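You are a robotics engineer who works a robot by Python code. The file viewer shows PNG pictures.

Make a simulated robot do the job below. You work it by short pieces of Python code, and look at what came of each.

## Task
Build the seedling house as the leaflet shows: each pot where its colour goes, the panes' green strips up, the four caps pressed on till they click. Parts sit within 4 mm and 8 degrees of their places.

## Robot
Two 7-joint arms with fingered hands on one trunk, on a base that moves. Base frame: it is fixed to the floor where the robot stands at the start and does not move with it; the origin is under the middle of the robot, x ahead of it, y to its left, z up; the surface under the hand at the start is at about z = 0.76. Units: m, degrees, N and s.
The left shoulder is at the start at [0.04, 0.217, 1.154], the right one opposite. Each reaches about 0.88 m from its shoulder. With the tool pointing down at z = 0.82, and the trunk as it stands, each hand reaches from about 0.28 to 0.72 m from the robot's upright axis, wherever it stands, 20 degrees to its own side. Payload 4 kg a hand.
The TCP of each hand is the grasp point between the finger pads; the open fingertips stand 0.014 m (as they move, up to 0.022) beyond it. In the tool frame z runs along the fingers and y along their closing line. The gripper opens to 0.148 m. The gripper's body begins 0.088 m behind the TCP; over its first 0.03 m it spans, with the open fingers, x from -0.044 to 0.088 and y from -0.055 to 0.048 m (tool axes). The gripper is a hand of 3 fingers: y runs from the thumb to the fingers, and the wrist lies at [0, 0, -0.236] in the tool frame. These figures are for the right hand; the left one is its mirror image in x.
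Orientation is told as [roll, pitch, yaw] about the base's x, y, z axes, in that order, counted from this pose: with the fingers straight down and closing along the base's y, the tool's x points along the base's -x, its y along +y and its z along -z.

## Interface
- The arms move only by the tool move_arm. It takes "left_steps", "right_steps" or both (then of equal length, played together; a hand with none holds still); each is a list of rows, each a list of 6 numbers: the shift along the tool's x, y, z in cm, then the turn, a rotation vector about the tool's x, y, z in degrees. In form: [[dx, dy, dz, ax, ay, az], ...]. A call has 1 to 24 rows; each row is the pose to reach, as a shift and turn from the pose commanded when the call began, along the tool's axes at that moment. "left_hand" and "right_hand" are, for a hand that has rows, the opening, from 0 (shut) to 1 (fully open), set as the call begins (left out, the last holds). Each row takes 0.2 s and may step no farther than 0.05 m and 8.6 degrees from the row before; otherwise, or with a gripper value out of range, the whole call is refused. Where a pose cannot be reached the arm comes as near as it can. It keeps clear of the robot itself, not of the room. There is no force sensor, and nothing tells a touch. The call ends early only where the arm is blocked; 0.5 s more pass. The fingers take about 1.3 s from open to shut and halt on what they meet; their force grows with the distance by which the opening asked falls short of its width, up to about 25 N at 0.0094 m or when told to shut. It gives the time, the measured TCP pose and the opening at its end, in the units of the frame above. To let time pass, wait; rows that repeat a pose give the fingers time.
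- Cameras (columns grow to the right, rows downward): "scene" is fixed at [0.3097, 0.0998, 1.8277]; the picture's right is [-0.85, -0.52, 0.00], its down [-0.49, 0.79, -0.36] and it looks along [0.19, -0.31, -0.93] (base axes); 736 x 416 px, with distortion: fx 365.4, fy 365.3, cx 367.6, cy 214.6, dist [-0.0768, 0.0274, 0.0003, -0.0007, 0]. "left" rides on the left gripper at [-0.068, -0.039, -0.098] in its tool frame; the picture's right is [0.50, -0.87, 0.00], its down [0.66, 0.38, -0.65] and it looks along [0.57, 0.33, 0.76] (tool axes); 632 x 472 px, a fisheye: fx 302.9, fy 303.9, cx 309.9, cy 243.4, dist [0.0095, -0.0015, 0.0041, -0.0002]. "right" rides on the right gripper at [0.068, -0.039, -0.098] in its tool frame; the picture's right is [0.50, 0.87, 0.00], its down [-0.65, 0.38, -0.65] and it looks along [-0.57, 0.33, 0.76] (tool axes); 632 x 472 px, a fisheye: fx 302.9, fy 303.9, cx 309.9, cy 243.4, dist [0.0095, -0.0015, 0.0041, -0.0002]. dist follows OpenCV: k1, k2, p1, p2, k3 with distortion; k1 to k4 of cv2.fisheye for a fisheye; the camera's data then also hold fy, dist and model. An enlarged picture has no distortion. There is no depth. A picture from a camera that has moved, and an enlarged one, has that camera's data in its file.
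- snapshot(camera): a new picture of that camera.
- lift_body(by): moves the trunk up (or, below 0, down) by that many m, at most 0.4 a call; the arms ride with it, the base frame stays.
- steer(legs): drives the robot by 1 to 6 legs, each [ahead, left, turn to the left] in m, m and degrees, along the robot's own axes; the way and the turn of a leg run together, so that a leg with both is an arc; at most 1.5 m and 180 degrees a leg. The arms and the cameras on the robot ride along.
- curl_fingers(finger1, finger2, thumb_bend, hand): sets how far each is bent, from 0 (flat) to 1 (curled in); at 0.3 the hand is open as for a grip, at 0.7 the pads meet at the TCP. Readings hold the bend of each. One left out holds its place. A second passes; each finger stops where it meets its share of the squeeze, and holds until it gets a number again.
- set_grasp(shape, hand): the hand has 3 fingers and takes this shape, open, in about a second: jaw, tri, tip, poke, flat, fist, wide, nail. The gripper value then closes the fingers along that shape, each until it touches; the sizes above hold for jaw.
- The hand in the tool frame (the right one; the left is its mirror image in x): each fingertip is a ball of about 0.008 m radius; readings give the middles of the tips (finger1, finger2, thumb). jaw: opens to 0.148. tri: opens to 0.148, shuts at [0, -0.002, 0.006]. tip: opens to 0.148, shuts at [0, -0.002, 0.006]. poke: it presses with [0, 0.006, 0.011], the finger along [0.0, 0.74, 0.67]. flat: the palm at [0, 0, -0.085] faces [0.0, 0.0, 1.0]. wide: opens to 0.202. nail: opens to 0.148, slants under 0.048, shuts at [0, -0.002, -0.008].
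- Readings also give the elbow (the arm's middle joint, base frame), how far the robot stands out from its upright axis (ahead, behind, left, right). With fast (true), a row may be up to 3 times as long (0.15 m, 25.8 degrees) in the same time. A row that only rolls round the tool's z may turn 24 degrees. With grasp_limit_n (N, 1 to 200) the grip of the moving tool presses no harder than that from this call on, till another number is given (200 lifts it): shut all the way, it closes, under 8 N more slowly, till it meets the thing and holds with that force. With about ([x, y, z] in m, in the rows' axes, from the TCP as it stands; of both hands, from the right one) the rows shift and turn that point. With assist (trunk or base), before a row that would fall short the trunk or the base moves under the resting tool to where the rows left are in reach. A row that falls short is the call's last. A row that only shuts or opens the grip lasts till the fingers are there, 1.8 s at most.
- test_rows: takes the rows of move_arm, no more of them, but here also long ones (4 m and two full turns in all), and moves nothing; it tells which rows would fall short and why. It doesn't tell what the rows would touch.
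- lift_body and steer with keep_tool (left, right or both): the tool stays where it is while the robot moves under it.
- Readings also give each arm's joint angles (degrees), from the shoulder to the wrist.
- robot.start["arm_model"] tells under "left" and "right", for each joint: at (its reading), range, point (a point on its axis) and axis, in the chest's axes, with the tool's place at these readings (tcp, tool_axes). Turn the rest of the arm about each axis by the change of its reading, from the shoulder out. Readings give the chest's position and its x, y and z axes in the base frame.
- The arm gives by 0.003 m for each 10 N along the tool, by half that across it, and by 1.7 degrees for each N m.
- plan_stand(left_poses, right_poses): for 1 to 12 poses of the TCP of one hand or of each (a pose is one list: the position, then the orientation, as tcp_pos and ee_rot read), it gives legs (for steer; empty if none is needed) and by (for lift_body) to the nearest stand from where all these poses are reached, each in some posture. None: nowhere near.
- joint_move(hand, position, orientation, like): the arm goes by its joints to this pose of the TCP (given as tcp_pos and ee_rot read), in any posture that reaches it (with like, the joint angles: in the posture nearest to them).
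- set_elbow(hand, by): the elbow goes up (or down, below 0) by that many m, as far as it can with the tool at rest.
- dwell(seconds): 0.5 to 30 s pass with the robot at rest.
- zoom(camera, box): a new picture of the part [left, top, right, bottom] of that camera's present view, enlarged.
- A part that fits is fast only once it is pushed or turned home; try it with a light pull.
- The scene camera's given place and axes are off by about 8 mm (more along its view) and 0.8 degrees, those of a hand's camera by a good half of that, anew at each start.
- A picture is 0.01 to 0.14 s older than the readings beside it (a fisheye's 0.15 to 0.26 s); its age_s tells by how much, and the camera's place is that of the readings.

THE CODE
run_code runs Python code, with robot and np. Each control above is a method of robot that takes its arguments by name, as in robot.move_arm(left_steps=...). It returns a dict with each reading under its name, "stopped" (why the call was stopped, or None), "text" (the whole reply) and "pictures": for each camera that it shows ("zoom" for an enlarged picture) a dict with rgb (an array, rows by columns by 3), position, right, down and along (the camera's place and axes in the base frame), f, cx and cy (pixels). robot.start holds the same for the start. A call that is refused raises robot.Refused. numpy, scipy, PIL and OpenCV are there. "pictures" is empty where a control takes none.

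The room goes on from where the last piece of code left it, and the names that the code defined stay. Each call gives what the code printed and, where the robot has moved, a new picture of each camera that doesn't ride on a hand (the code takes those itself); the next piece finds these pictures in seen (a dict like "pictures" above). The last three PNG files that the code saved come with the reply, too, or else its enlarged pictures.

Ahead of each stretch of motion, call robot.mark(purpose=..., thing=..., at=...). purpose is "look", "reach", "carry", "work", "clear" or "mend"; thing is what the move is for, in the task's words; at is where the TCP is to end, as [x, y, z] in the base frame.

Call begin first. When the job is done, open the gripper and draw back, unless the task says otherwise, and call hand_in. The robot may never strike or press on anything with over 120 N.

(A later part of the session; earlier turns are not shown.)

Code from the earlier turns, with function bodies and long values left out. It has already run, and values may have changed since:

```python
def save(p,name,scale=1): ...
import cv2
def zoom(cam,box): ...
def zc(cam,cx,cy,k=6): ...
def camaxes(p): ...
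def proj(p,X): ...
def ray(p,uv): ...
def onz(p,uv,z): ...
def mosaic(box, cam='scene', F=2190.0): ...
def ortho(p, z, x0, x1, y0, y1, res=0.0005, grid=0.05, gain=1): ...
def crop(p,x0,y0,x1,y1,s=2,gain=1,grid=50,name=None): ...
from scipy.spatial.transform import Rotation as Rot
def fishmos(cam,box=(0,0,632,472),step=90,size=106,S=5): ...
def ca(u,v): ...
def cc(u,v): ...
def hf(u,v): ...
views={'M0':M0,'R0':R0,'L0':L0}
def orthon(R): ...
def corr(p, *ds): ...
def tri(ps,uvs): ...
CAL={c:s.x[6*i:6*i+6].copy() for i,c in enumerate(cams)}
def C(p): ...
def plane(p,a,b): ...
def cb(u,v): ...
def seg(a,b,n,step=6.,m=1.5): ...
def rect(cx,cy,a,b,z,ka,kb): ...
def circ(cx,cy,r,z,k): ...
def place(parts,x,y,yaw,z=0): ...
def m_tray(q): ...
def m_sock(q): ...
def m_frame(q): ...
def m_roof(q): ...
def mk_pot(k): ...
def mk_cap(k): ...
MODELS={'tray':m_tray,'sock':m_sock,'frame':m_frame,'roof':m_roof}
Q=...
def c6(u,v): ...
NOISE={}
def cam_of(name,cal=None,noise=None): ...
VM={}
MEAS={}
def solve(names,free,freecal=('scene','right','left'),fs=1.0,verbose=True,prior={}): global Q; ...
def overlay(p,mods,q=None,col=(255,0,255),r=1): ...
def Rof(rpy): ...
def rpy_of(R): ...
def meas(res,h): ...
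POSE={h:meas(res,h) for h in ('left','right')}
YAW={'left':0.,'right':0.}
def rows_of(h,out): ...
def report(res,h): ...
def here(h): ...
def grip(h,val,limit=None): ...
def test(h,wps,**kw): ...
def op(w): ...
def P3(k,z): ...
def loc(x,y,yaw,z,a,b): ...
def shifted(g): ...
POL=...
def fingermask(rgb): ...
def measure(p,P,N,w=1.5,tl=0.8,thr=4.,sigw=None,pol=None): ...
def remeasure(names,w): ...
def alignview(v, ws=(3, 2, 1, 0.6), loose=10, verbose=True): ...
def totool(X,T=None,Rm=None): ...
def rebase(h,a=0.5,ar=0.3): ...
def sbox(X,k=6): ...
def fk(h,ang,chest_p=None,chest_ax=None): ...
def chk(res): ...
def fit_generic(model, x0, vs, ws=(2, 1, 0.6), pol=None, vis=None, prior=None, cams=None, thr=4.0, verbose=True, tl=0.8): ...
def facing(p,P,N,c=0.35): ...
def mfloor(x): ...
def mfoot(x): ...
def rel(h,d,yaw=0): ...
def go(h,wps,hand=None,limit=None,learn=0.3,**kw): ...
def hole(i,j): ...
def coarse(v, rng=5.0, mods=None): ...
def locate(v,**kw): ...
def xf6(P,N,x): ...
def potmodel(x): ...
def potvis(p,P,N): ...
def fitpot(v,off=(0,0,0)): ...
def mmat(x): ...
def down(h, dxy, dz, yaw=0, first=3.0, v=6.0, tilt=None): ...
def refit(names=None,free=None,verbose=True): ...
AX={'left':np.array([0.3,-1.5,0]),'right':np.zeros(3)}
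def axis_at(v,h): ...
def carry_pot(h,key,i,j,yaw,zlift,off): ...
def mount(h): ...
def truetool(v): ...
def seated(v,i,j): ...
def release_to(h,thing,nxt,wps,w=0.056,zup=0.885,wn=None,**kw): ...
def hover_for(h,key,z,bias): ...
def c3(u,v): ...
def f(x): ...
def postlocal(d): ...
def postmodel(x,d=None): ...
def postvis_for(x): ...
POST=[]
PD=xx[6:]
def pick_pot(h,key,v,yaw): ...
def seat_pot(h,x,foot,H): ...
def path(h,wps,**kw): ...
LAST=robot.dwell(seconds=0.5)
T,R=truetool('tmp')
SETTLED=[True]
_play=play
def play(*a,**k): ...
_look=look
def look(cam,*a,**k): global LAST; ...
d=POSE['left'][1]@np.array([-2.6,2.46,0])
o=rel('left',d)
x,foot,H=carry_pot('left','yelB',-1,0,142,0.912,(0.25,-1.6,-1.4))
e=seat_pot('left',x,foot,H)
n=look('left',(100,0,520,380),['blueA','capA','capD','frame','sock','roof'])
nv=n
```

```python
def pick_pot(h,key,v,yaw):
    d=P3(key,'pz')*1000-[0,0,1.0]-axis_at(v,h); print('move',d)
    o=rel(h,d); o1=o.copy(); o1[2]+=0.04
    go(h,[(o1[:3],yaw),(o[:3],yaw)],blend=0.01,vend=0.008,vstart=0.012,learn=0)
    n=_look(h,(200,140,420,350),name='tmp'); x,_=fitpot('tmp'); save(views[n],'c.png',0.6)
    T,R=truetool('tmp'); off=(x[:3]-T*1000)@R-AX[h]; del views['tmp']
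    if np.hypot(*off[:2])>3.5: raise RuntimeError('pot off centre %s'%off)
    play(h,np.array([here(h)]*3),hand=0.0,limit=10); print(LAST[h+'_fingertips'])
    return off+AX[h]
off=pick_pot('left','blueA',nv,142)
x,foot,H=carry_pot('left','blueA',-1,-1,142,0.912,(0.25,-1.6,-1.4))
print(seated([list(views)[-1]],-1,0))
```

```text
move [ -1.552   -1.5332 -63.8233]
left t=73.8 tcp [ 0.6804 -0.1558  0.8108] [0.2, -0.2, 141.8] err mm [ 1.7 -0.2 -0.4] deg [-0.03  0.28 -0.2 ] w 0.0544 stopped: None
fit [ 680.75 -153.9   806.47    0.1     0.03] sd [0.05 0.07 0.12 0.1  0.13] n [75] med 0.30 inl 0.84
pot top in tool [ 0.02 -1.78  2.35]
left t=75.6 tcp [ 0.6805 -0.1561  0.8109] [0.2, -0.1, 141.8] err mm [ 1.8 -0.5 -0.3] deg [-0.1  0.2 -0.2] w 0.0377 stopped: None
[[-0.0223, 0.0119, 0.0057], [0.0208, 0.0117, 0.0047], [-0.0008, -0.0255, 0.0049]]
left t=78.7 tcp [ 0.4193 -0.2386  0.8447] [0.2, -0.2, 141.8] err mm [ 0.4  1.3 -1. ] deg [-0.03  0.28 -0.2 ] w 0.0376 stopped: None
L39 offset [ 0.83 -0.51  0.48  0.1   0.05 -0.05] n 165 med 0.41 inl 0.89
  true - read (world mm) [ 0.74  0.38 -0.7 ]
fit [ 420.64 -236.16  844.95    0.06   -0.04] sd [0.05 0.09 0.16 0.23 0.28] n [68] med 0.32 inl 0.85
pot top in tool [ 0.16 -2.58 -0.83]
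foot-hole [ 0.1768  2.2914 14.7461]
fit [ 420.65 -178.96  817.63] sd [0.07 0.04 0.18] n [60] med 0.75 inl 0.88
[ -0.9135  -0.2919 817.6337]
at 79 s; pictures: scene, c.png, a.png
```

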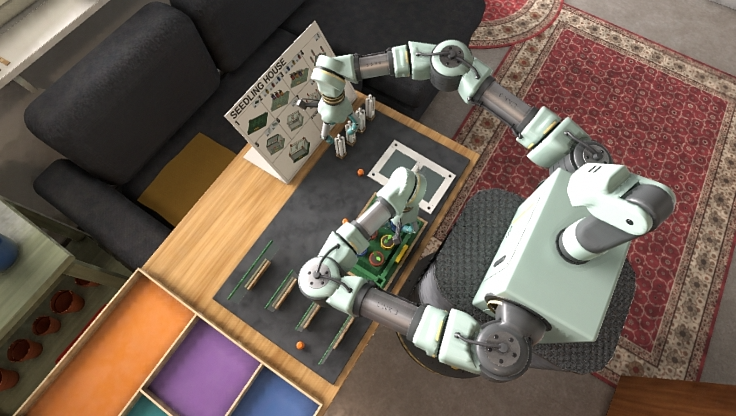

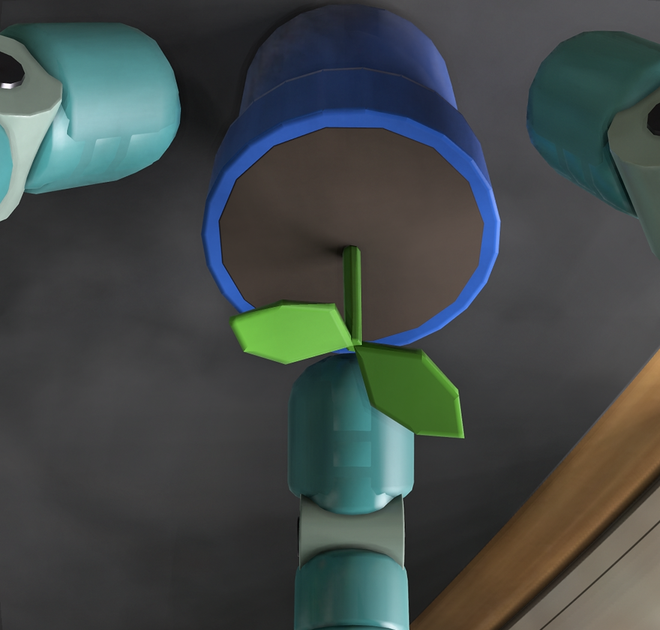

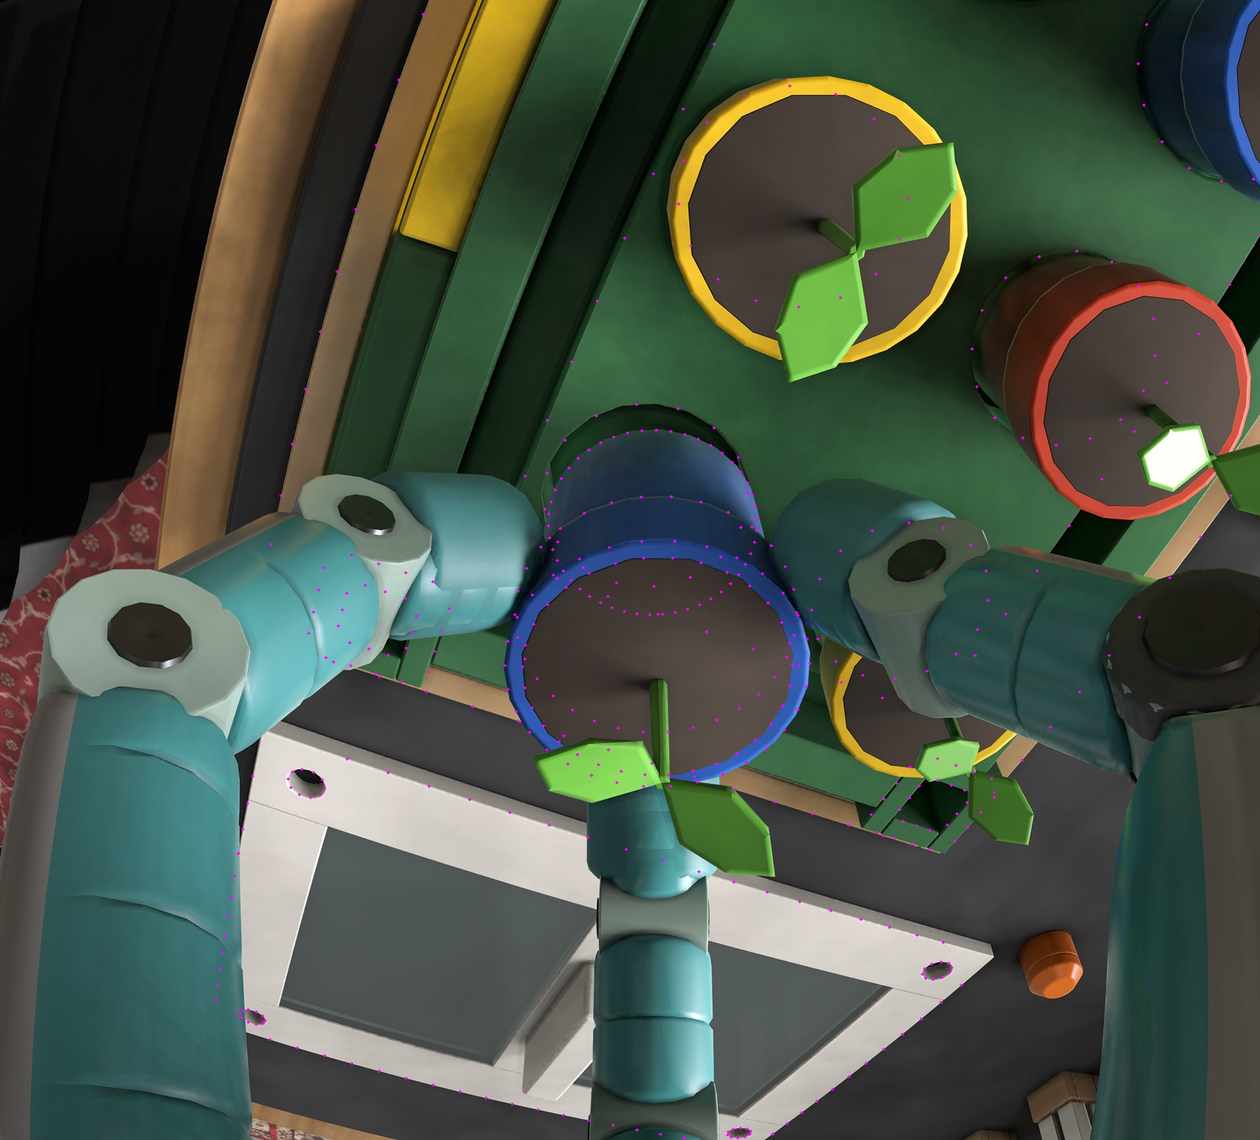

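```python
e=seat_pot('left',x,foot,H)
assert abs(e[2])<3 and np.hypot(*e[:2])<2.5
release_to('left','blue pot','pane',[([0.66,0.16,0.94],89)],zup=0.925,w=0.054,wn=op(0.03),blend=0.045)
n=look('left',(20,0,620,420),['capA','capB','capC','capD','frame','sock','roof'],name='L8'); locate(n)
save(overlay(cam_of(n),VM[n],r=3),'a.png',0.5)
s=look('scene',sbox(hole(0,0),4.5)); save(views[s],'b.png',1.5)
for ij in ((1,1),(1,0),(1,-1),(-1,1),(-1,0),(-1,-1)): print(ij,seated([s,'L8'],*ij))
```

```text
left t=80.7 tcp [ 0.4181 -0.2415  0.8176] [0.2, -0.1, 141.8] err mm [-0.7  0.7 -0.3] deg [-0.1  0.2 -0.2] w 0.0375 stopped: None
L40 offset [ 0.28 -1.62 -0.37  0.12 -0.03  0.01] n 65 med 0.50 inl 0.85
  true - read (world mm) [-0.29  1.47 -0.78]
fit [ 420.29 -238.42  817.97] sd [0.06 0.1  0.15] n [52] med 0.51 inl 0.94
rim - seat [-0.2038 -0.0163  0.7746]
left t=82.4 tcp [ 0.4179 -0.2414  0.8177] [0.2, -0.1, 141.8] err mm [-0.9  0.8 -0.2] deg [-0.1  0.2 -0.2] w 0.0532 stopped: None
left t=85.9 tcp [0.6617 0.1608 0.9386] [-0.1, 0.3, 89.0] err mm [ 1.7  0.8 -1.4] deg [-0.3  -0.09  0.  ] w 0.0288 stopped: None
L8 offset [-1.18 -0.64  1.66  0.05  0.04 -0.12] n 207 med 0.42 inl 0.81
  true - read (world mm) [-1.32  0.1  -1.68]
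fit [ 478.32 -120.11  817.11] sd [0.08 0.09 0.11] n [61, 22] med 0.49 inl 0.90
(1, 1) [ -0.094   -0.1665 817.1056]
fit [ 477.02 -176.69  824.54] sd [0.09 0.11 0.16] n [64, 14] med 0.60 inl 0.88
(1, 0) [ -0.3277   2.9834 824.5352]
fit [ 476.98 -240.02  817.09] sd [0.08 0.1  0.1 ] n [62, 23] med 0.40 inl 0.86
(1, -1) [  0.7031  -0.6157 817.0942]
fit [ 422.42 -119.3   817.11] sd [0.07 0.08 0.07] n [63, 61] med 0.39 inl 0.87
(-1, 1) [ -0.2191  -0.3573 817.1149]
fit [ 420.82 -179.08  817.05] sd [0.07 0.09 0.07] n [61, 40] med 0.41 inl 0.96
(-1, 0) [ -0.7455  -0.4096 817.0467]
fit [ 420.52 -239.16  816.03] sd [0.38 1.19 3.42] n [60] med 0.43 inl 0.95
(-1, -1) [  0.0272  -0.7603 816.0294]
at 86 s; pictures: scene, a.png, b.png
```

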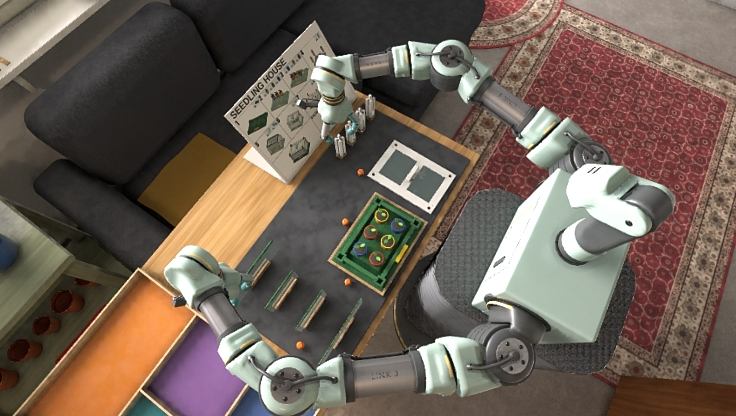

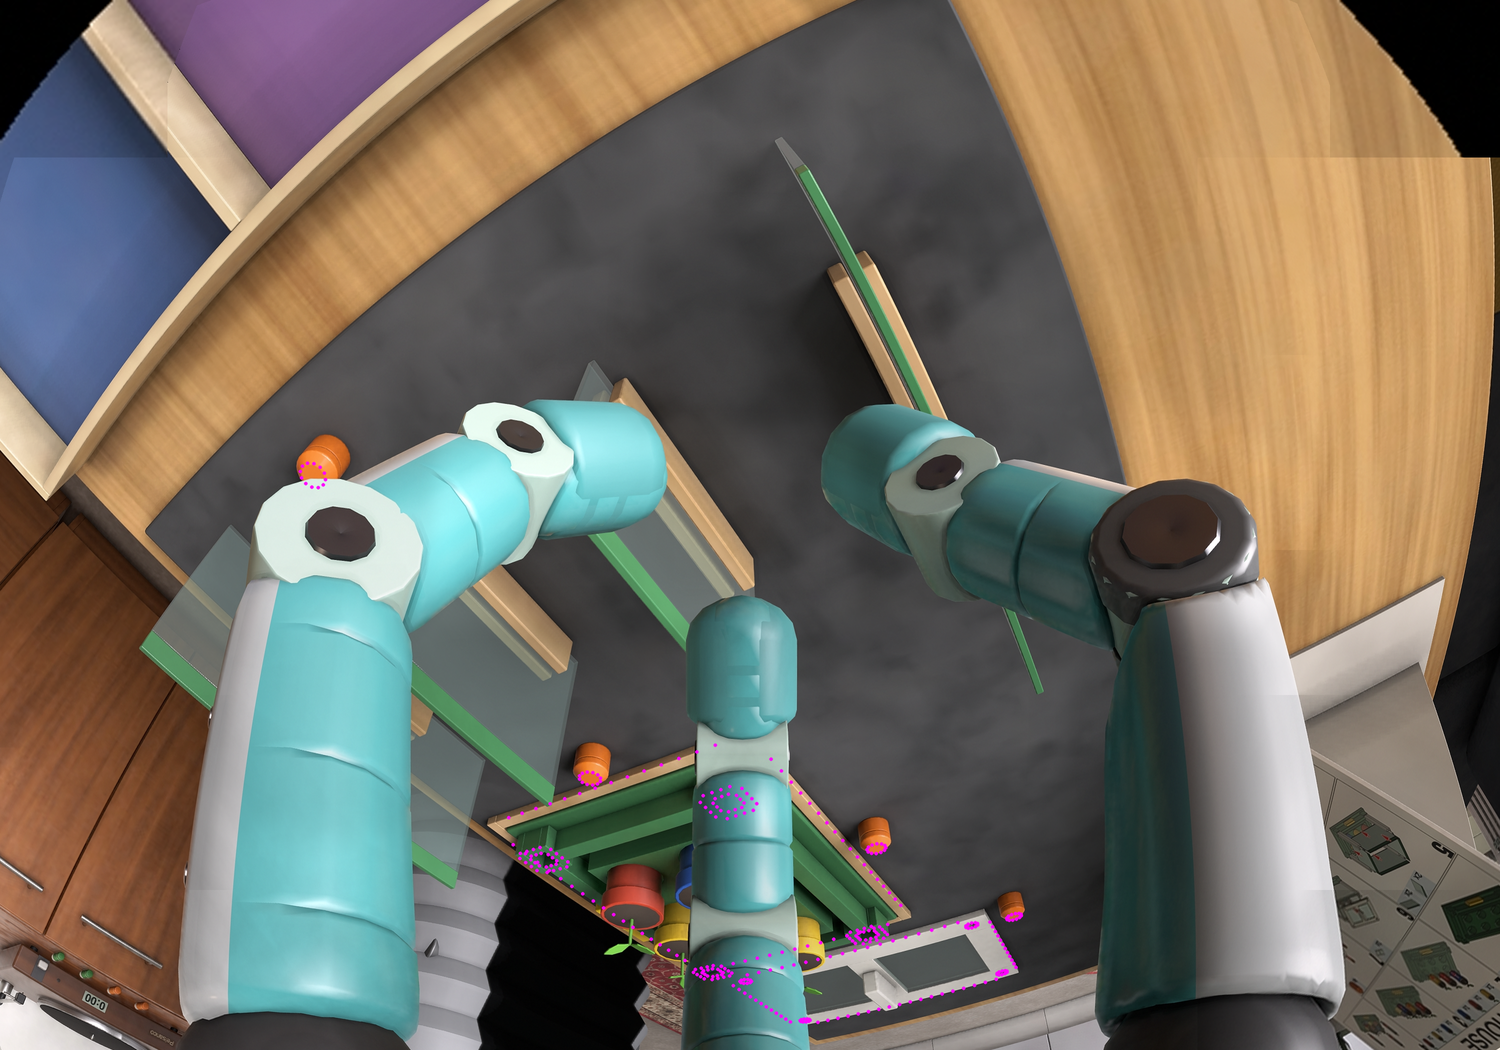

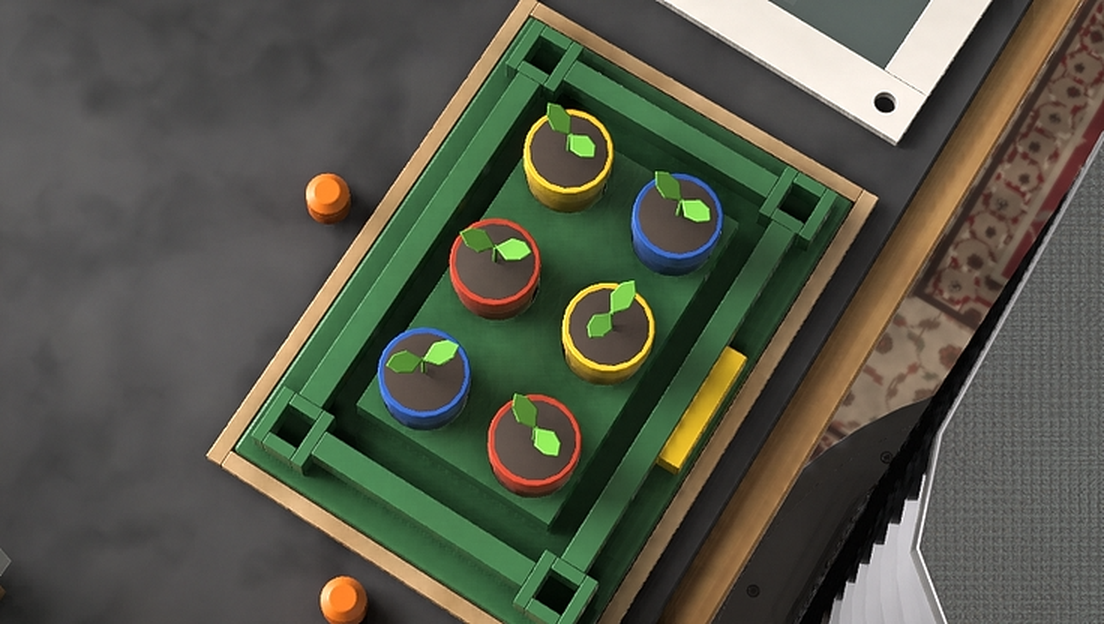

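```python
VISF={}
for k in range(4):
    MODELS['post%d'%k]=(lambda k:(lambda q:postmodel(POST[k])))(k); VISF['post%d'%k]=(lambda k:(lambda p,P,N:postvis_for(POST[k])(p,P,N)))(k)
def remeasure(names,w):
    for v in names:
        p=cam_of(v);MEAS[v]={}
        for k in VM[v]:
            P,N=MODELS[k](Q); ii=np.where(VISF[k](p,P,N))[0] if k in VISF else np.arange(len(P))
            if len(ii)==0: continue
            o=measure(p,P[ii],N[ii],w,pol=POL[k][ii] if k in POL else None)
            if o is not None and len(o)>=4: o[:,0]=ii[o[:,0].astype(int)]; MEAS[v][k]=o
n=look('right',(60,0,560,400),['post0','post1','post2','post3','capD','capA','frame','roof','sock'],name='R4'); locate(n)
save(overlay(cam_of(n),VM[n],r=2),'a.png',0.6); print(truetool(n)[0],rpy_of(truetool(n)[1]),here('right'))
```

```text
Traceback (most recent call last):
  File "code56", line 13, in <module>
    n=look('right',(60,0,560,400),['post0','post1','post2','post3','capD','capA','frame','roof','sock'],name='R4'); locate(n)
                                                                                                                    ~~~~~~^^^
  File "code29", line 21, in locate
    coarse(v,**kw); alignview(v,ws=(1.5,1,.6)); print('  true - read (world mm)',(orthon(camaxes(views[v])).T@NOISE[v][:3]).round(2))
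    ~~~~~~^^^^^^^^
  File "code29", line 7, in coarse
    PN=[MODELS[k](Q) for k in (mods or VM[v])];P=np.vstack([a[0] for a in PN]);N=np.vstack([a[1] for a in PN])
                                                                                 ~~~~~~~~~^^^^^^^^^^^^^^^^^^^^
ValueError: all the input array dimensions except for the concatenation axis must match exactly, but along dimension 1, the array at index 0 has size 6 and the array at index 4 has size 3
at 86 s; pictures: 894_zoom.png, 895_zoom.png, 896_zoom.png
```

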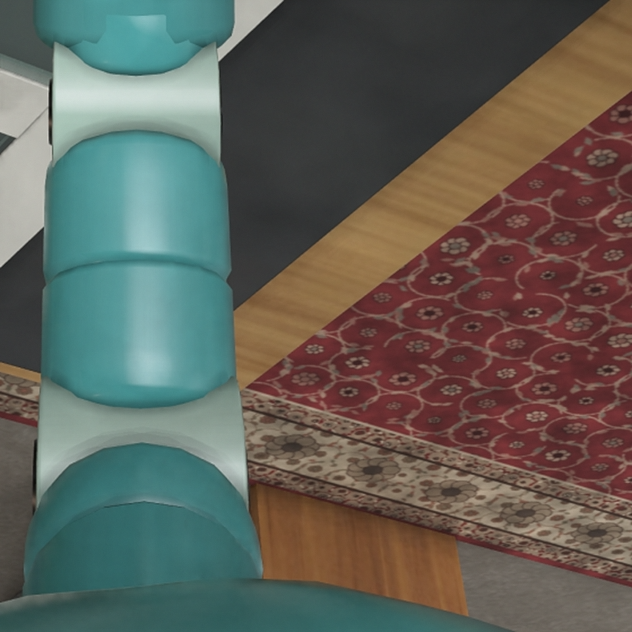

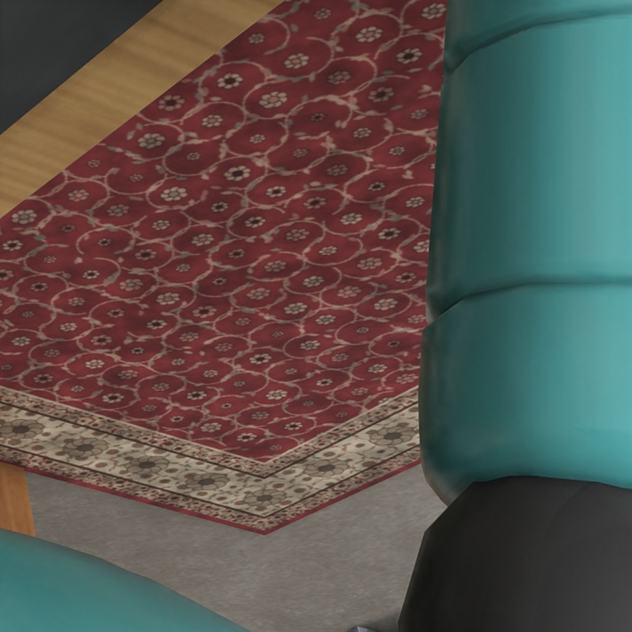

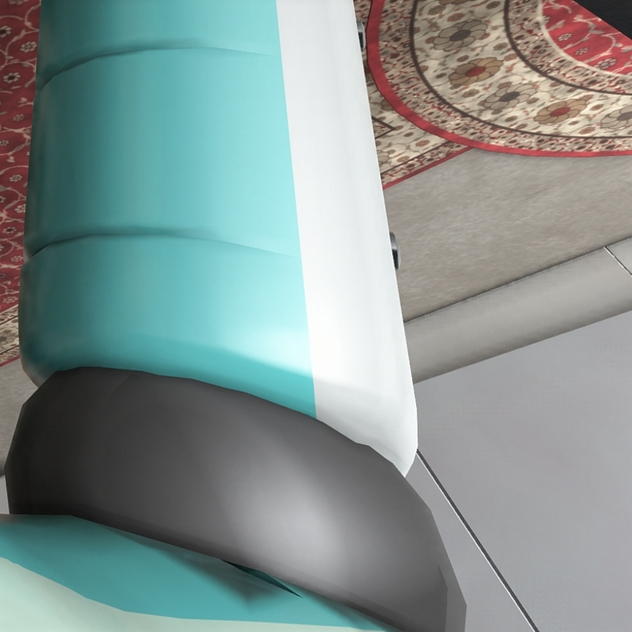

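```python
def six(N): return N if N.shape[1]==6 else np.c_[N,np.cross(N,[0,0,1.])]
def coarse_pn(p,P,N,rng=5.,step=0.5):
    # best world shift (mm) of a model on the picture's edge map
    g=cv2.GaussianBlur(p['rgb'].astype(np.float32),(0,0),2.5)
    gx=cv2.Sobel(g,cv2.CV_32F,1,0);gy=cv2.Sobel(g,cv2.CV_32F,0,1); fm=cv2.dilate(fingermask(p['rgb']).astype(np.uint8),np.ones((9,9)))>0
    gx[fm]=0;gy[fm]=0
    u=proj(p,P);H_,W_=g.shape[:2];ok=(u[:,0]>40)&(u[:,0]<W_-40)&(u[:,1]>40)&(u[:,1]<H_-40);P=P[ok];N=six(N)[ok];u=u[ok]
    t=proj(p,P+N[:,3:]*1e-3)-u;t/=np.linalg.norm(t,axis=1)[:,None];nn=np.c_[-t[:,1],t[:,0]]
    R=orthon(camaxes(p));Jm=[proj(p,P+R[k]*1e-3)-u for k in range(3)];best=(-1,None)
    gr=np.arange(-rng,rng+.01,step)
    for a in gr:
        for b in gr:
            for c in gr[::2]:
                uu=np.round(u+a*Jm[0]+b*Jm[1]+c*Jm[2]).astype(int);x=np.clip(uu[:,0],0,W_-1);y=np.clip(uu[:,1],0,H_-1)
                sc=np.minimum(np.abs(gx[y,x]*nn[:,:1]+gy[y,x]*nn[:,1:]).max(1),25).sum()
                if sc>best[0]: best=(sc,np.array([a,b,c]))
    return R.T@best[1]
def coarse(v,rng=4.,mods=None):
    p=corr(views[v],CAL[views[v]['cam']]);Ps=[];Ns=[]
    for k in (mods or VM[v]):
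        P,N=MODELS[k](Q); ii=VISF[k](p,P,N) if k in VISF else np.ones(len(P),bool); Ps.append(P[ii]);Ns.append(six(N)[ii])
    d=coarse_pn(p,np.vstack(Ps),np.vstack(Ns),rng); NOISE[v]=np.r_[-orthon(camaxes(p))@d,0,0,0]
n='R4';locate(n)
save(overlay(cam_of(n),VM[n],r=2),'a.png',0.6); print(truetool(n)[0],rpy_of(truetool(n)[1]),here('right'))
```

```text
R4 offset [-2.67 -0.63 -2.52  0.01 -0.03 -0.11] n 446 med 0.39 inl 0.86
  true - read (world mm) [0.57 3.36 1.5 ]
[ 0.7109 -0.37    0.9183] [ -0.2867   0.0988 178.8486] [  0.7098  -0.3731   0.918    0.       0.     179.    ]
at 86 s; pictures: a.png
```

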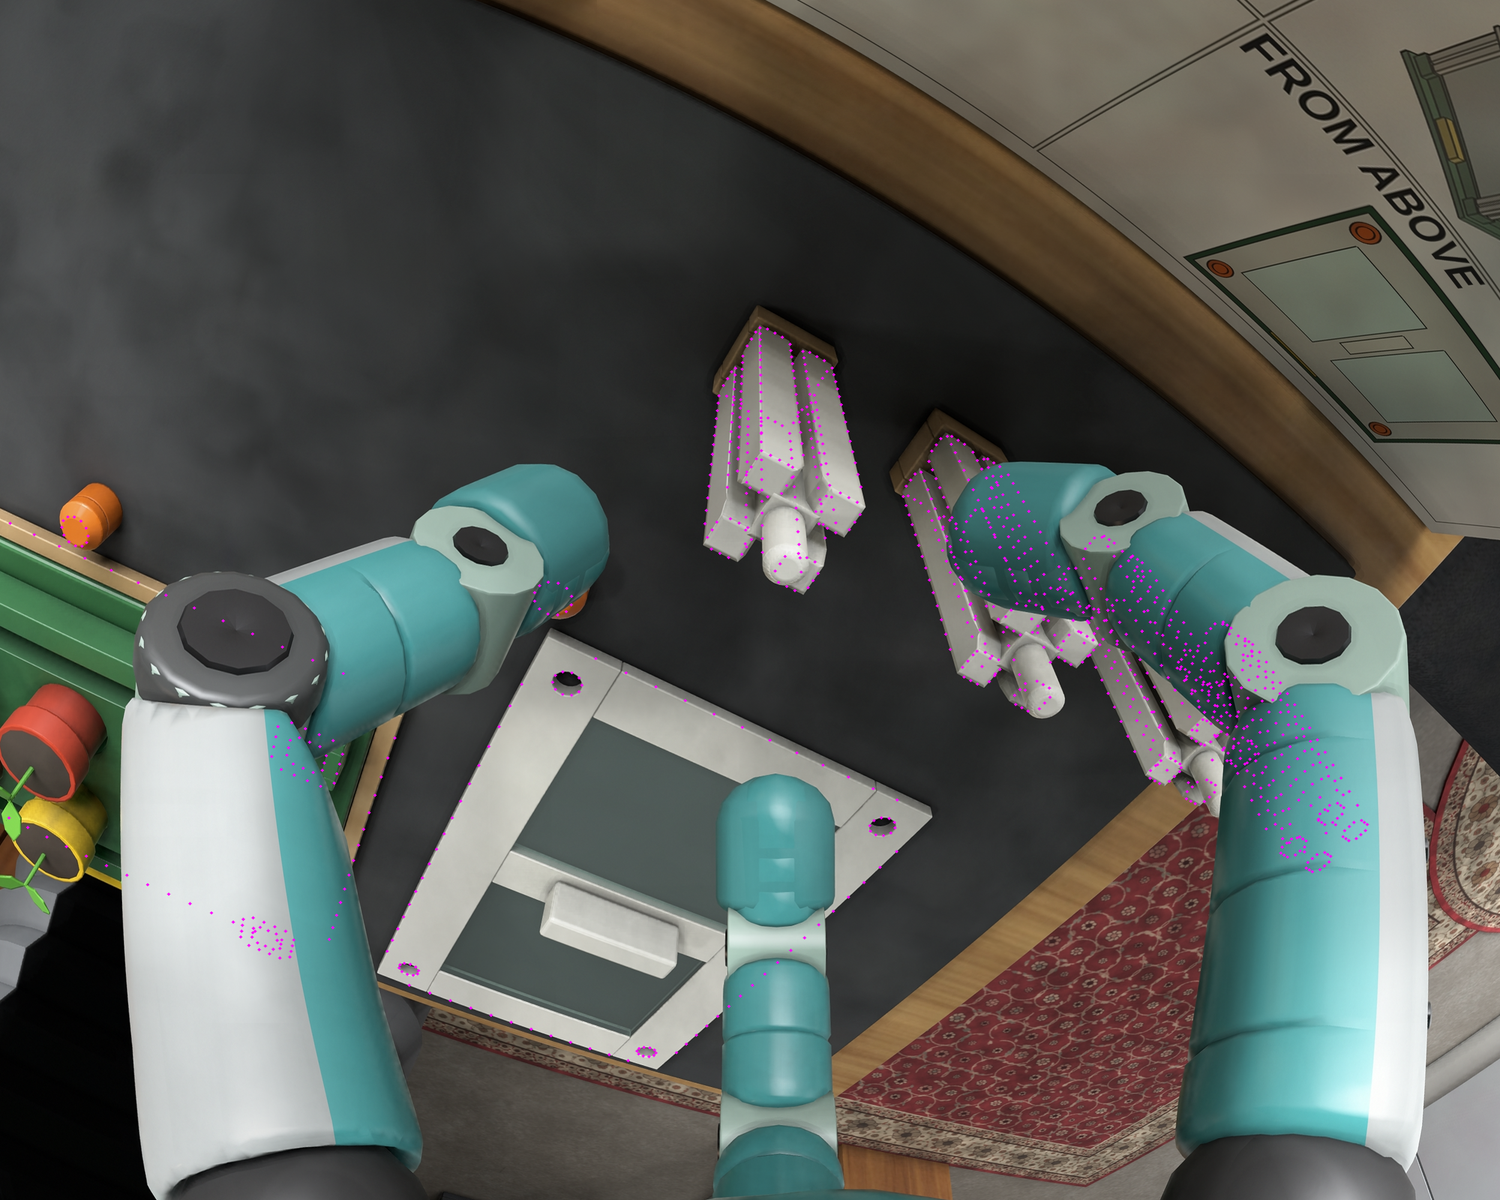

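```python
AX['right']=np.array([-1.4,0.7,0])
def fitpost(vs,x0,rng=None,prior=(5,5,5,3,3,3),verbose=True):
    ps=[cam_of(v) for v in vs]; x0=np.array(x0,float)
    if rng:
        P,N=postmodel(x0); ii=postvis_for(x0)(ps[0],P,N); x0[:3]+=coarse_pn(ps[0],P[ii],N[ii],rng)
    return fit_generic(postmodel,x0,ps,ws=(1.5,1,.6,.4),vis=postvis_for(x0),thr=2,prior=prior,verbose=verbose)
def in_tool(v,x):
    T,R=truetool(v); Rx=Rot.from_euler('xyz',x[3:6],degrees=True).as_matrix()
    return (x[:3]-T*1000)@R,R.T@Rx
def from_tool(v,pt,Rt):
    T,R=truetool(v); return np.r_[T*1000+R@pt,Rot.from_matrix(R@Rt).as_euler('xyz',degrees=True)]
def reach_post(k,v):
    T,R=truetool(v); d=POST[k][:3]-[0,0,14]-(axis_at(v,'right')+R@[0,-2.75,0]); dy=POST[k][5]+180-rpy_of(R)[2]%360; print('move',d,dy)
    o=rel('right',d,dy); o1=o.copy(); o1[2]+=0.045
    robot.mark(purpose='reach',thing='post',at=[float(a) for a in o[:3]])
    go('right',[(o1[:3],o[5]),(o[:3],o[5])],hand=op(0.042),blend=0.01,vend=0.008,vstart=0.012,learn=0)
    n=_look('right',(200,100,420,350),name='tmp'); x=fitpost(['tmp'],POST[k],rng=4); save(views[n],'c.png',0.6)
    off=in_tool('tmp',x)[0]-AX['right']-[0,-2.75,0]; print('off',off); return off
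off=reach_post(0,'R4')
```

```text
move [  0.2984  -5.1553 -64.277 ] -0.003204353725436704
right t=87.7 tcp [ 0.7097 -0.3786  0.8525] [-0.3, 0.0, 178.8] err mm [-0.4 -0.3 -1.2] deg [ 0.3  -0.01 -0.2 ] w 0.0389 stopped: None
fit [ 708.3  -376.17  867.4    -0.04    0.     -0.87] sd [0.14 0.08 0.17 0.05 0.07 0.14] n [149] med 0.29 inl 0.96
off [  0.0369   0.2181 -14.5946]
at 88 s; pictures: scene, c.png
```

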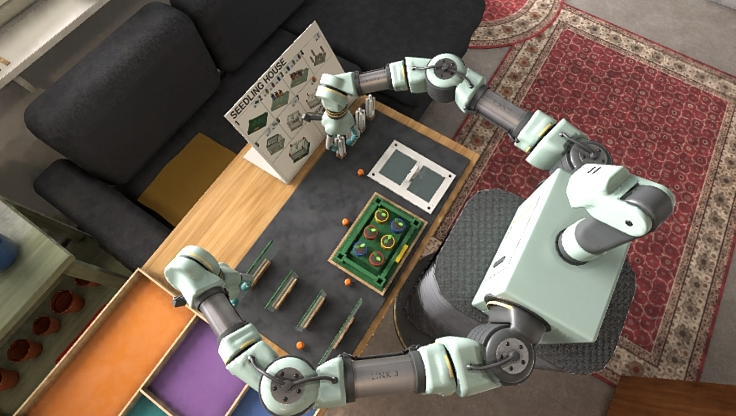

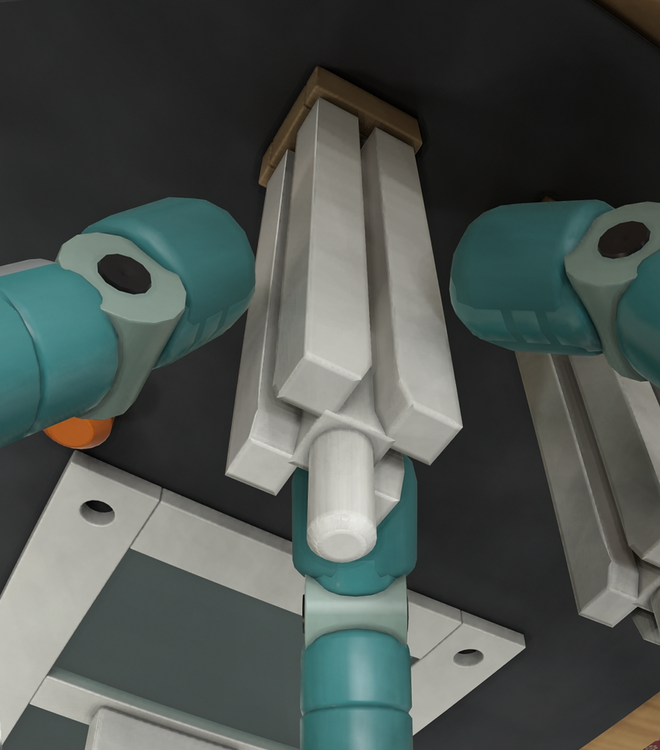

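```python
play('right',np.array([here('right')]*3),hand=0.0,limit=18); print(LAST['right_fingertips'])
n=_look('right',(200,100,420,350),name='tmp'); x=fitpost(['tmp'],POST[0],rng=4); save(views[n],'c.png',0.8)
pt,Rt=in_tool('tmp',x); print(pt-AX['right'])
```

```text
right t=89.2 tcp [ 0.7096 -0.3789  0.8521] [-0.2, 0.1, 178.8] err mm [-0.5 -0.6 -1.6] deg [ 0.2 -0.1 -0.2] w 0.0232 stopped: None
[[0.0164, 0.0071, 0.0051], [-0.0155, 0.0065, 0.005], [0.0001, -0.0144, 0.004]]
fit [ 708.63 -375.25  869.28   -0.11   -0.     -1.32] sd [0.17 0.09 0.21 0.05 0.09 0.16] n [122] med 0.32 inl 0.89
[  0.3376  -3.7321 -16.8421]
at 89 s; pictures: scene, c.png
```

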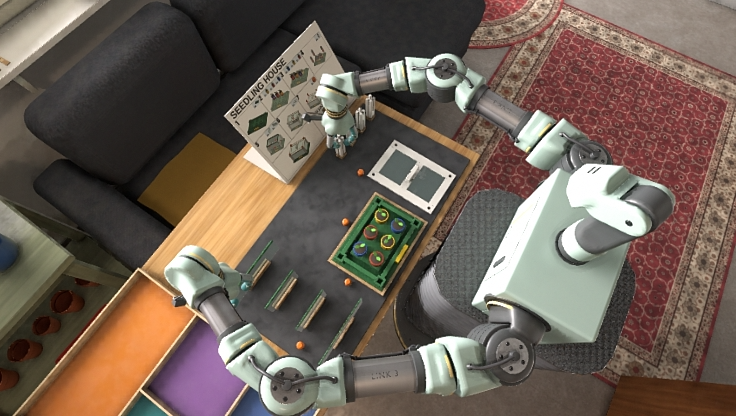

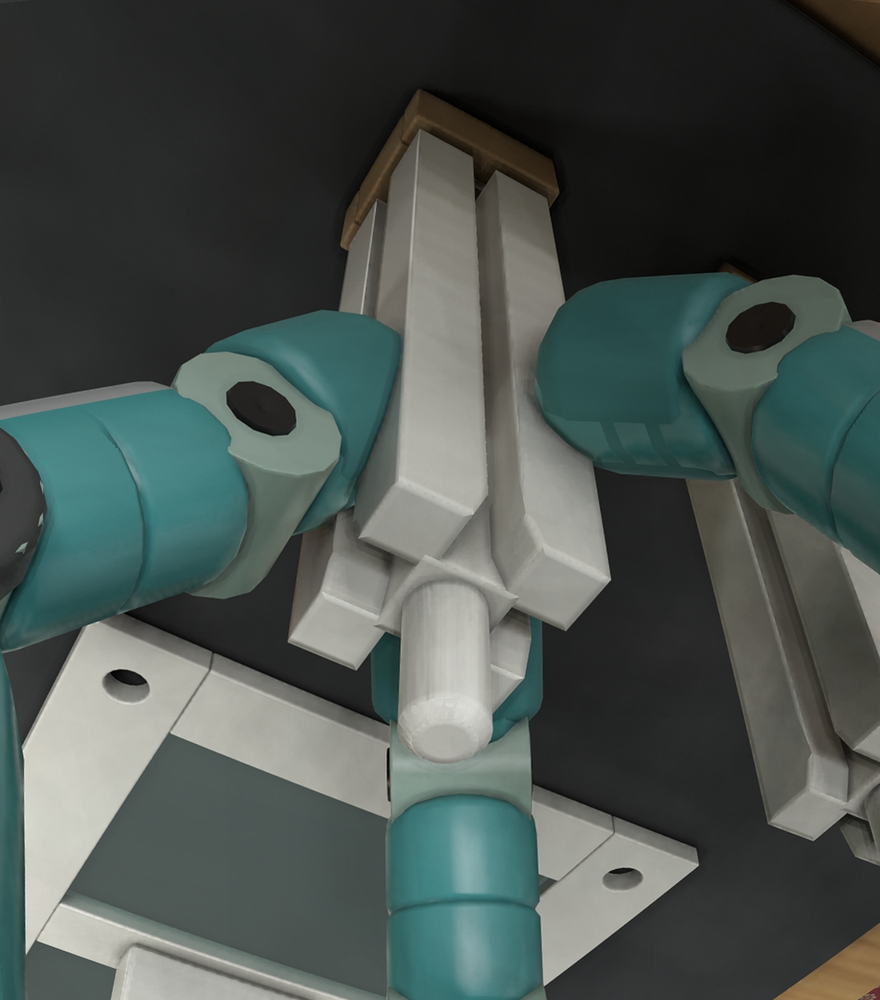

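```python
def sock(i,j): return loc(Q['bx'],Q['by'],Q['byaw'],Q['sz'],i*Q['sx'],j*Q['sy'])*1000
PEG=15.0
def carry_post(k,i,j,zlift,pt,Rt,via=[]):
    p0=here('right')[:3]; Sx=sock(i,j)
    t=p0+(np.r_[Sx[:2],Sx[2]+PEG+5+PD[4]]-POST[k][:3])/1000; yaw=YAW['right']
    robot.mark(purpose='carry',thing='post',at=[float(t[0]),float(t[1]),float(t[2]-0.02)])
    go('right',[([p0[0],p0[1],zlift],yaw)]+[(v,yaw) for v in via]+[([t[0],t[1],zlift],yaw),(t,yaw)],blend=0.025,vend=0.008,vstart=0.008,learn=0)
    return measure_post(i,j,pt,Rt)
def measure_post(i,j,pt,Rt,mods=('sock','tray','frame','roof','capA','capB')):
    Sx=sock(i,j)
    n=look('right',(100,0,520,360),list(mods)); locate(n)
    x=fitpost([n],from_tool(n,pt,Rt),rng=2); R=Rot.from_euler('xyz',x[3:6],degrees=True).as_matrix()
    tip=x[:3]+R@[0,0,-PD[4]-PEG]; print('in tool',in_tool(n,x)[0].round(2),'tip-socket',(tip-Sx).round(2),'tilt',x[3:5].round(2),'yaw err',round(x[5]-Q['byaw'],2))
    P,N=postmodel(x); ii=postvis_for(x)(cam_of(n),P,N)
    save(overlay(cam_of(n),VM[n]+[P[ii]],r=2),'a.png',0.6); return n,x,tip-Sx
n,x,e=carry_post(0,1,1,0.91,pt,Rt)
s=look('scene',sbox(sock(1,1)/1000+[0,0,0.03],6)); save(overlay(cam_of(s),[postmodel(x)[0],'sock']),'b.png',2)
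```

```text
right t=92.4 tcp [ 0.5194 -0.0808  0.8818] [-0.3, 0.1, 178.8] err mm [ 0.1  0.2 -0.6] deg [ 0.3  -0.11 -0.2 ] w 0.0228 stopped: None
R46 offset [-0.47 -0.71 -1.78 -0.01 -0.01  0.06] n 183 med 0.87 inl 0.69
  true - read (world mm) [1.26 1.23 0.89]
fit [519.95 -76.86 898.35   0.64  -0.02  -1.28] sd [0.16 0.09 0.2  0.06 0.09 0.17] n [119] med 0.37 inl 0.91
in tool [ -1.02  -2.26 -16.92] tip-socket [1.02 0.13 6.68] tilt [ 0.64 -0.02] yaw err -0.25
at 93 s; pictures: scene, a.png, b.png
```

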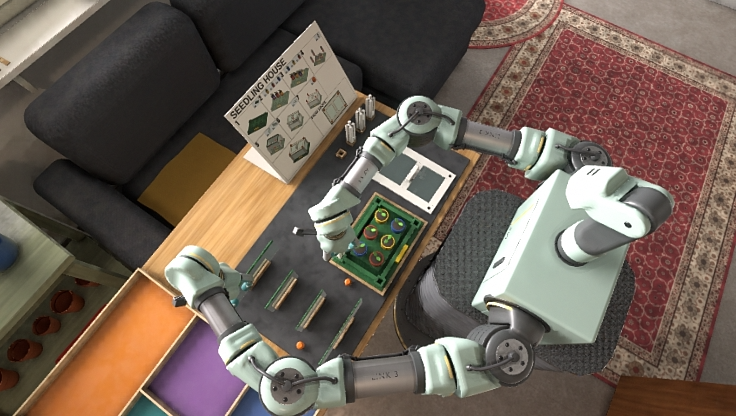

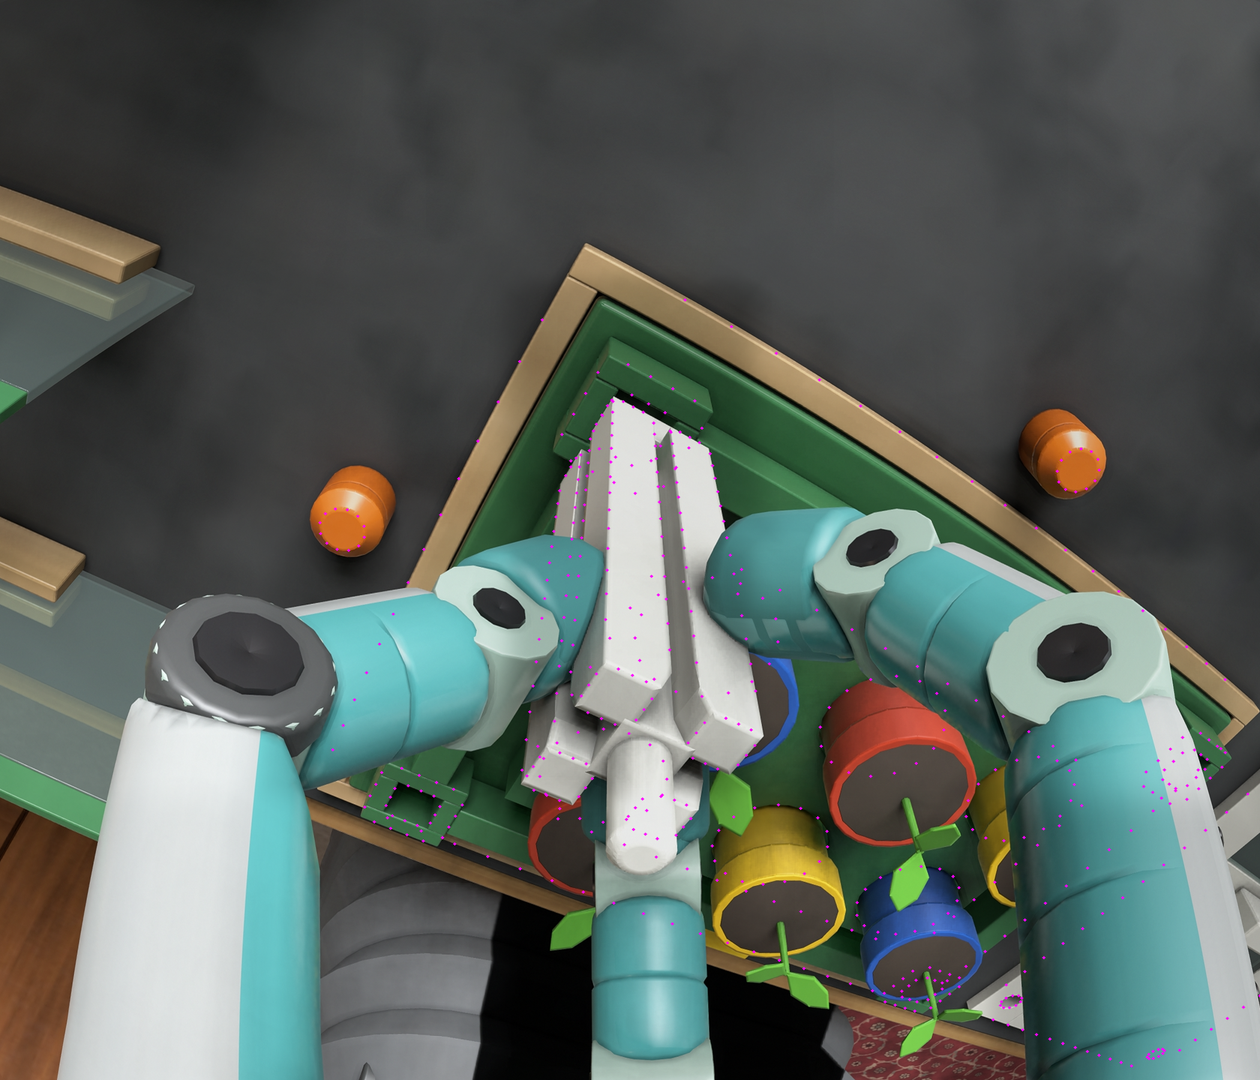

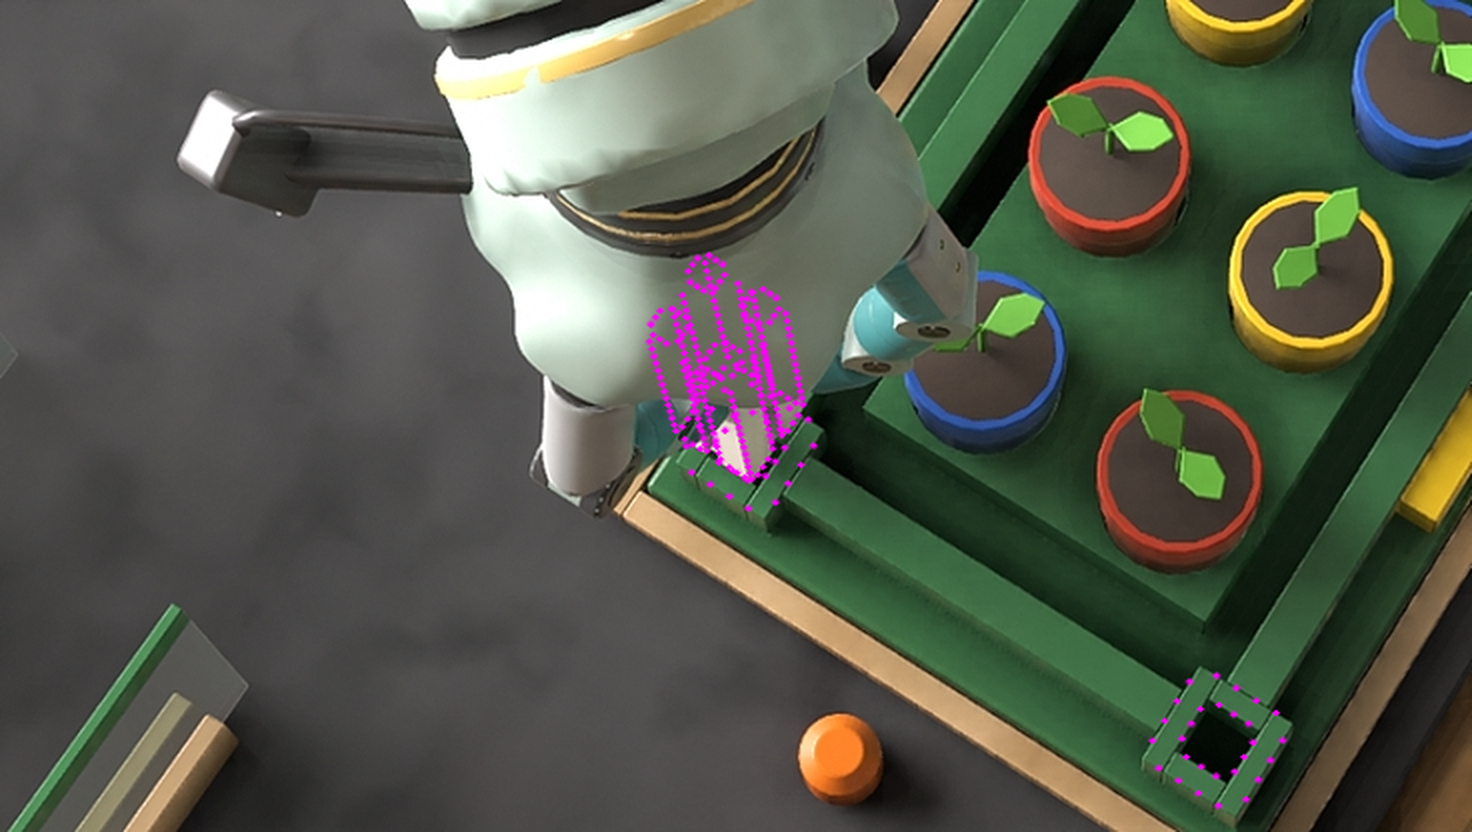

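```python
Q.update(rw=5.9,rlz=Q['sz'])
def m_rail(q):
    parts=[]
    for i in(-1,1):
        for s_ in(-1,1):
            t=np.linspace(-85,85,14); parts.append((np.c_[np.full(14,i*q['sx']+s_*q['rw']),t,0*t],np.tile([s_,0,0.],(14,1))))
            t=np.linspace(-48,48,9); parts.append((np.c_[t,np.full(9,i*q['sy']+s_*q['rw']),0*t],np.tile([0,s_,0.],(9,1))))
    return place(parts,q['bx'],q['by'],q['byaw'],q['rlz'])
MODELS['rail']=m_rail
MODELS['tray2']=lambda q: place([rect(0,0,q['ta'],q['tb'],0,10,14)],q['bx'],q['by'],q['byaw'],q['bz']); POL['tray2']=-np.ones(48)
def fitQ(keys,vs,mods,ws=(1,.6,.4),prior=None):
    def model(x):
        q=dict(Q);q.update(zip(keys,x));a=[MODELS[k](q) for k in mods];return np.vstack([b[0] for b in a]),np.vstack([six(b[1]) for b in a])
    pol=np.concatenate([POL.get(k,np.zeros(len(MODELS[k](Q)[0]))) for k in mods])
    return fit_generic(model,[Q[k] for k in keys],[cam_of(v) for v in vs],ws=ws,pol=pol,prior=prior)
r_=fitQ(['rw','rlz'],['M0','R0','L1','R20','L4','L29'],['rail']); Q['rw'],Q['rlz']=r_
Sb=[v for v in views if views[v]['cam']=='scene']; print(Sb)
print(Q['bx'],Q['by'],Q['byaw'],Q['fx'],Q['fy'],Q['fyaw'])
for v in ['M0',Sb[-2]]:
    fitQ(['bx','by','byaw'],[v],['sock','rail','tray2']); fitQ(['fx','fy','fyaw'],[v],['frame'])
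VM[n]=['sock','rail','frame','capA','capB']; alignview(n,ws=(1,.6,.4))
x=fitpost([n],x); x2=fitpost([n,s],x)
for y in(x,x2): print(y[:3]+Rot.from_euler('xyz',y[3:6],degrees=True).apply([0,0,-PD[4]-PEG])-sock(1,1))
P,N=postmodel(x); ii=postvis_for(x)(cam_of(n),P,N)
save(np.clip(overlay(cam_of(n),VM[n]+[P[ii]],r=1)[380:900,800:1350]*1.5,0,255).astype(np.uint8),'a.png',2.4)
```

```text
fit [  5.84 789.08] sd [0.01 0.03] n [92, 92, 92, 53, 64, 65] med 0.45 inl 0.89
['M0', 'S2', 'S16', 'S21', 'S32', 'S42', 'S47']
449.4550788956755 -179.17124205688168 -1.0289932453609043 449.32651842762317 -179.19239411244146 -1.0248965611992555
fit [ 449.52 -179.19   -1.01] sd [0.03 0.03 0.02] n [252] med 0.25 inl 0.96
fit [ 449.3  -179.13   -1.03] sd [0.05 0.06 0.04] n [64] med 0.17 inl 1.00
fit [ 449.45 -179.19   -1.03] sd [0.04 0.04 0.02] n [242] med 0.21 inl 0.88
fit [ 449.3  -179.12   -1.03] sd [0.07 0.08 0.05] n [58] med 0.22 inl 1.00
R46 offset [-0.03 -0.95 -1.95 -0.05 -0.09  0.03] n 159 med 0.68 inl 0.78
fit [520.29 -76.99 898.37   0.69   0.06  -1.31] sd [0.16 0.09 0.2  0.06 0.09 0.17] n [119] med 0.37 inl 0.91
fit [520.41 -76.92 898.51   0.69   0.1   -1.42] sd [0.1  0.06 0.12 0.05 0.06 0.16] n [119, 78] med 0.55 inl 0.83
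[1.2358 0.094  6.7034]
[1.2788 0.1521 6.8402]
at 93 s; pictures: a.png
```

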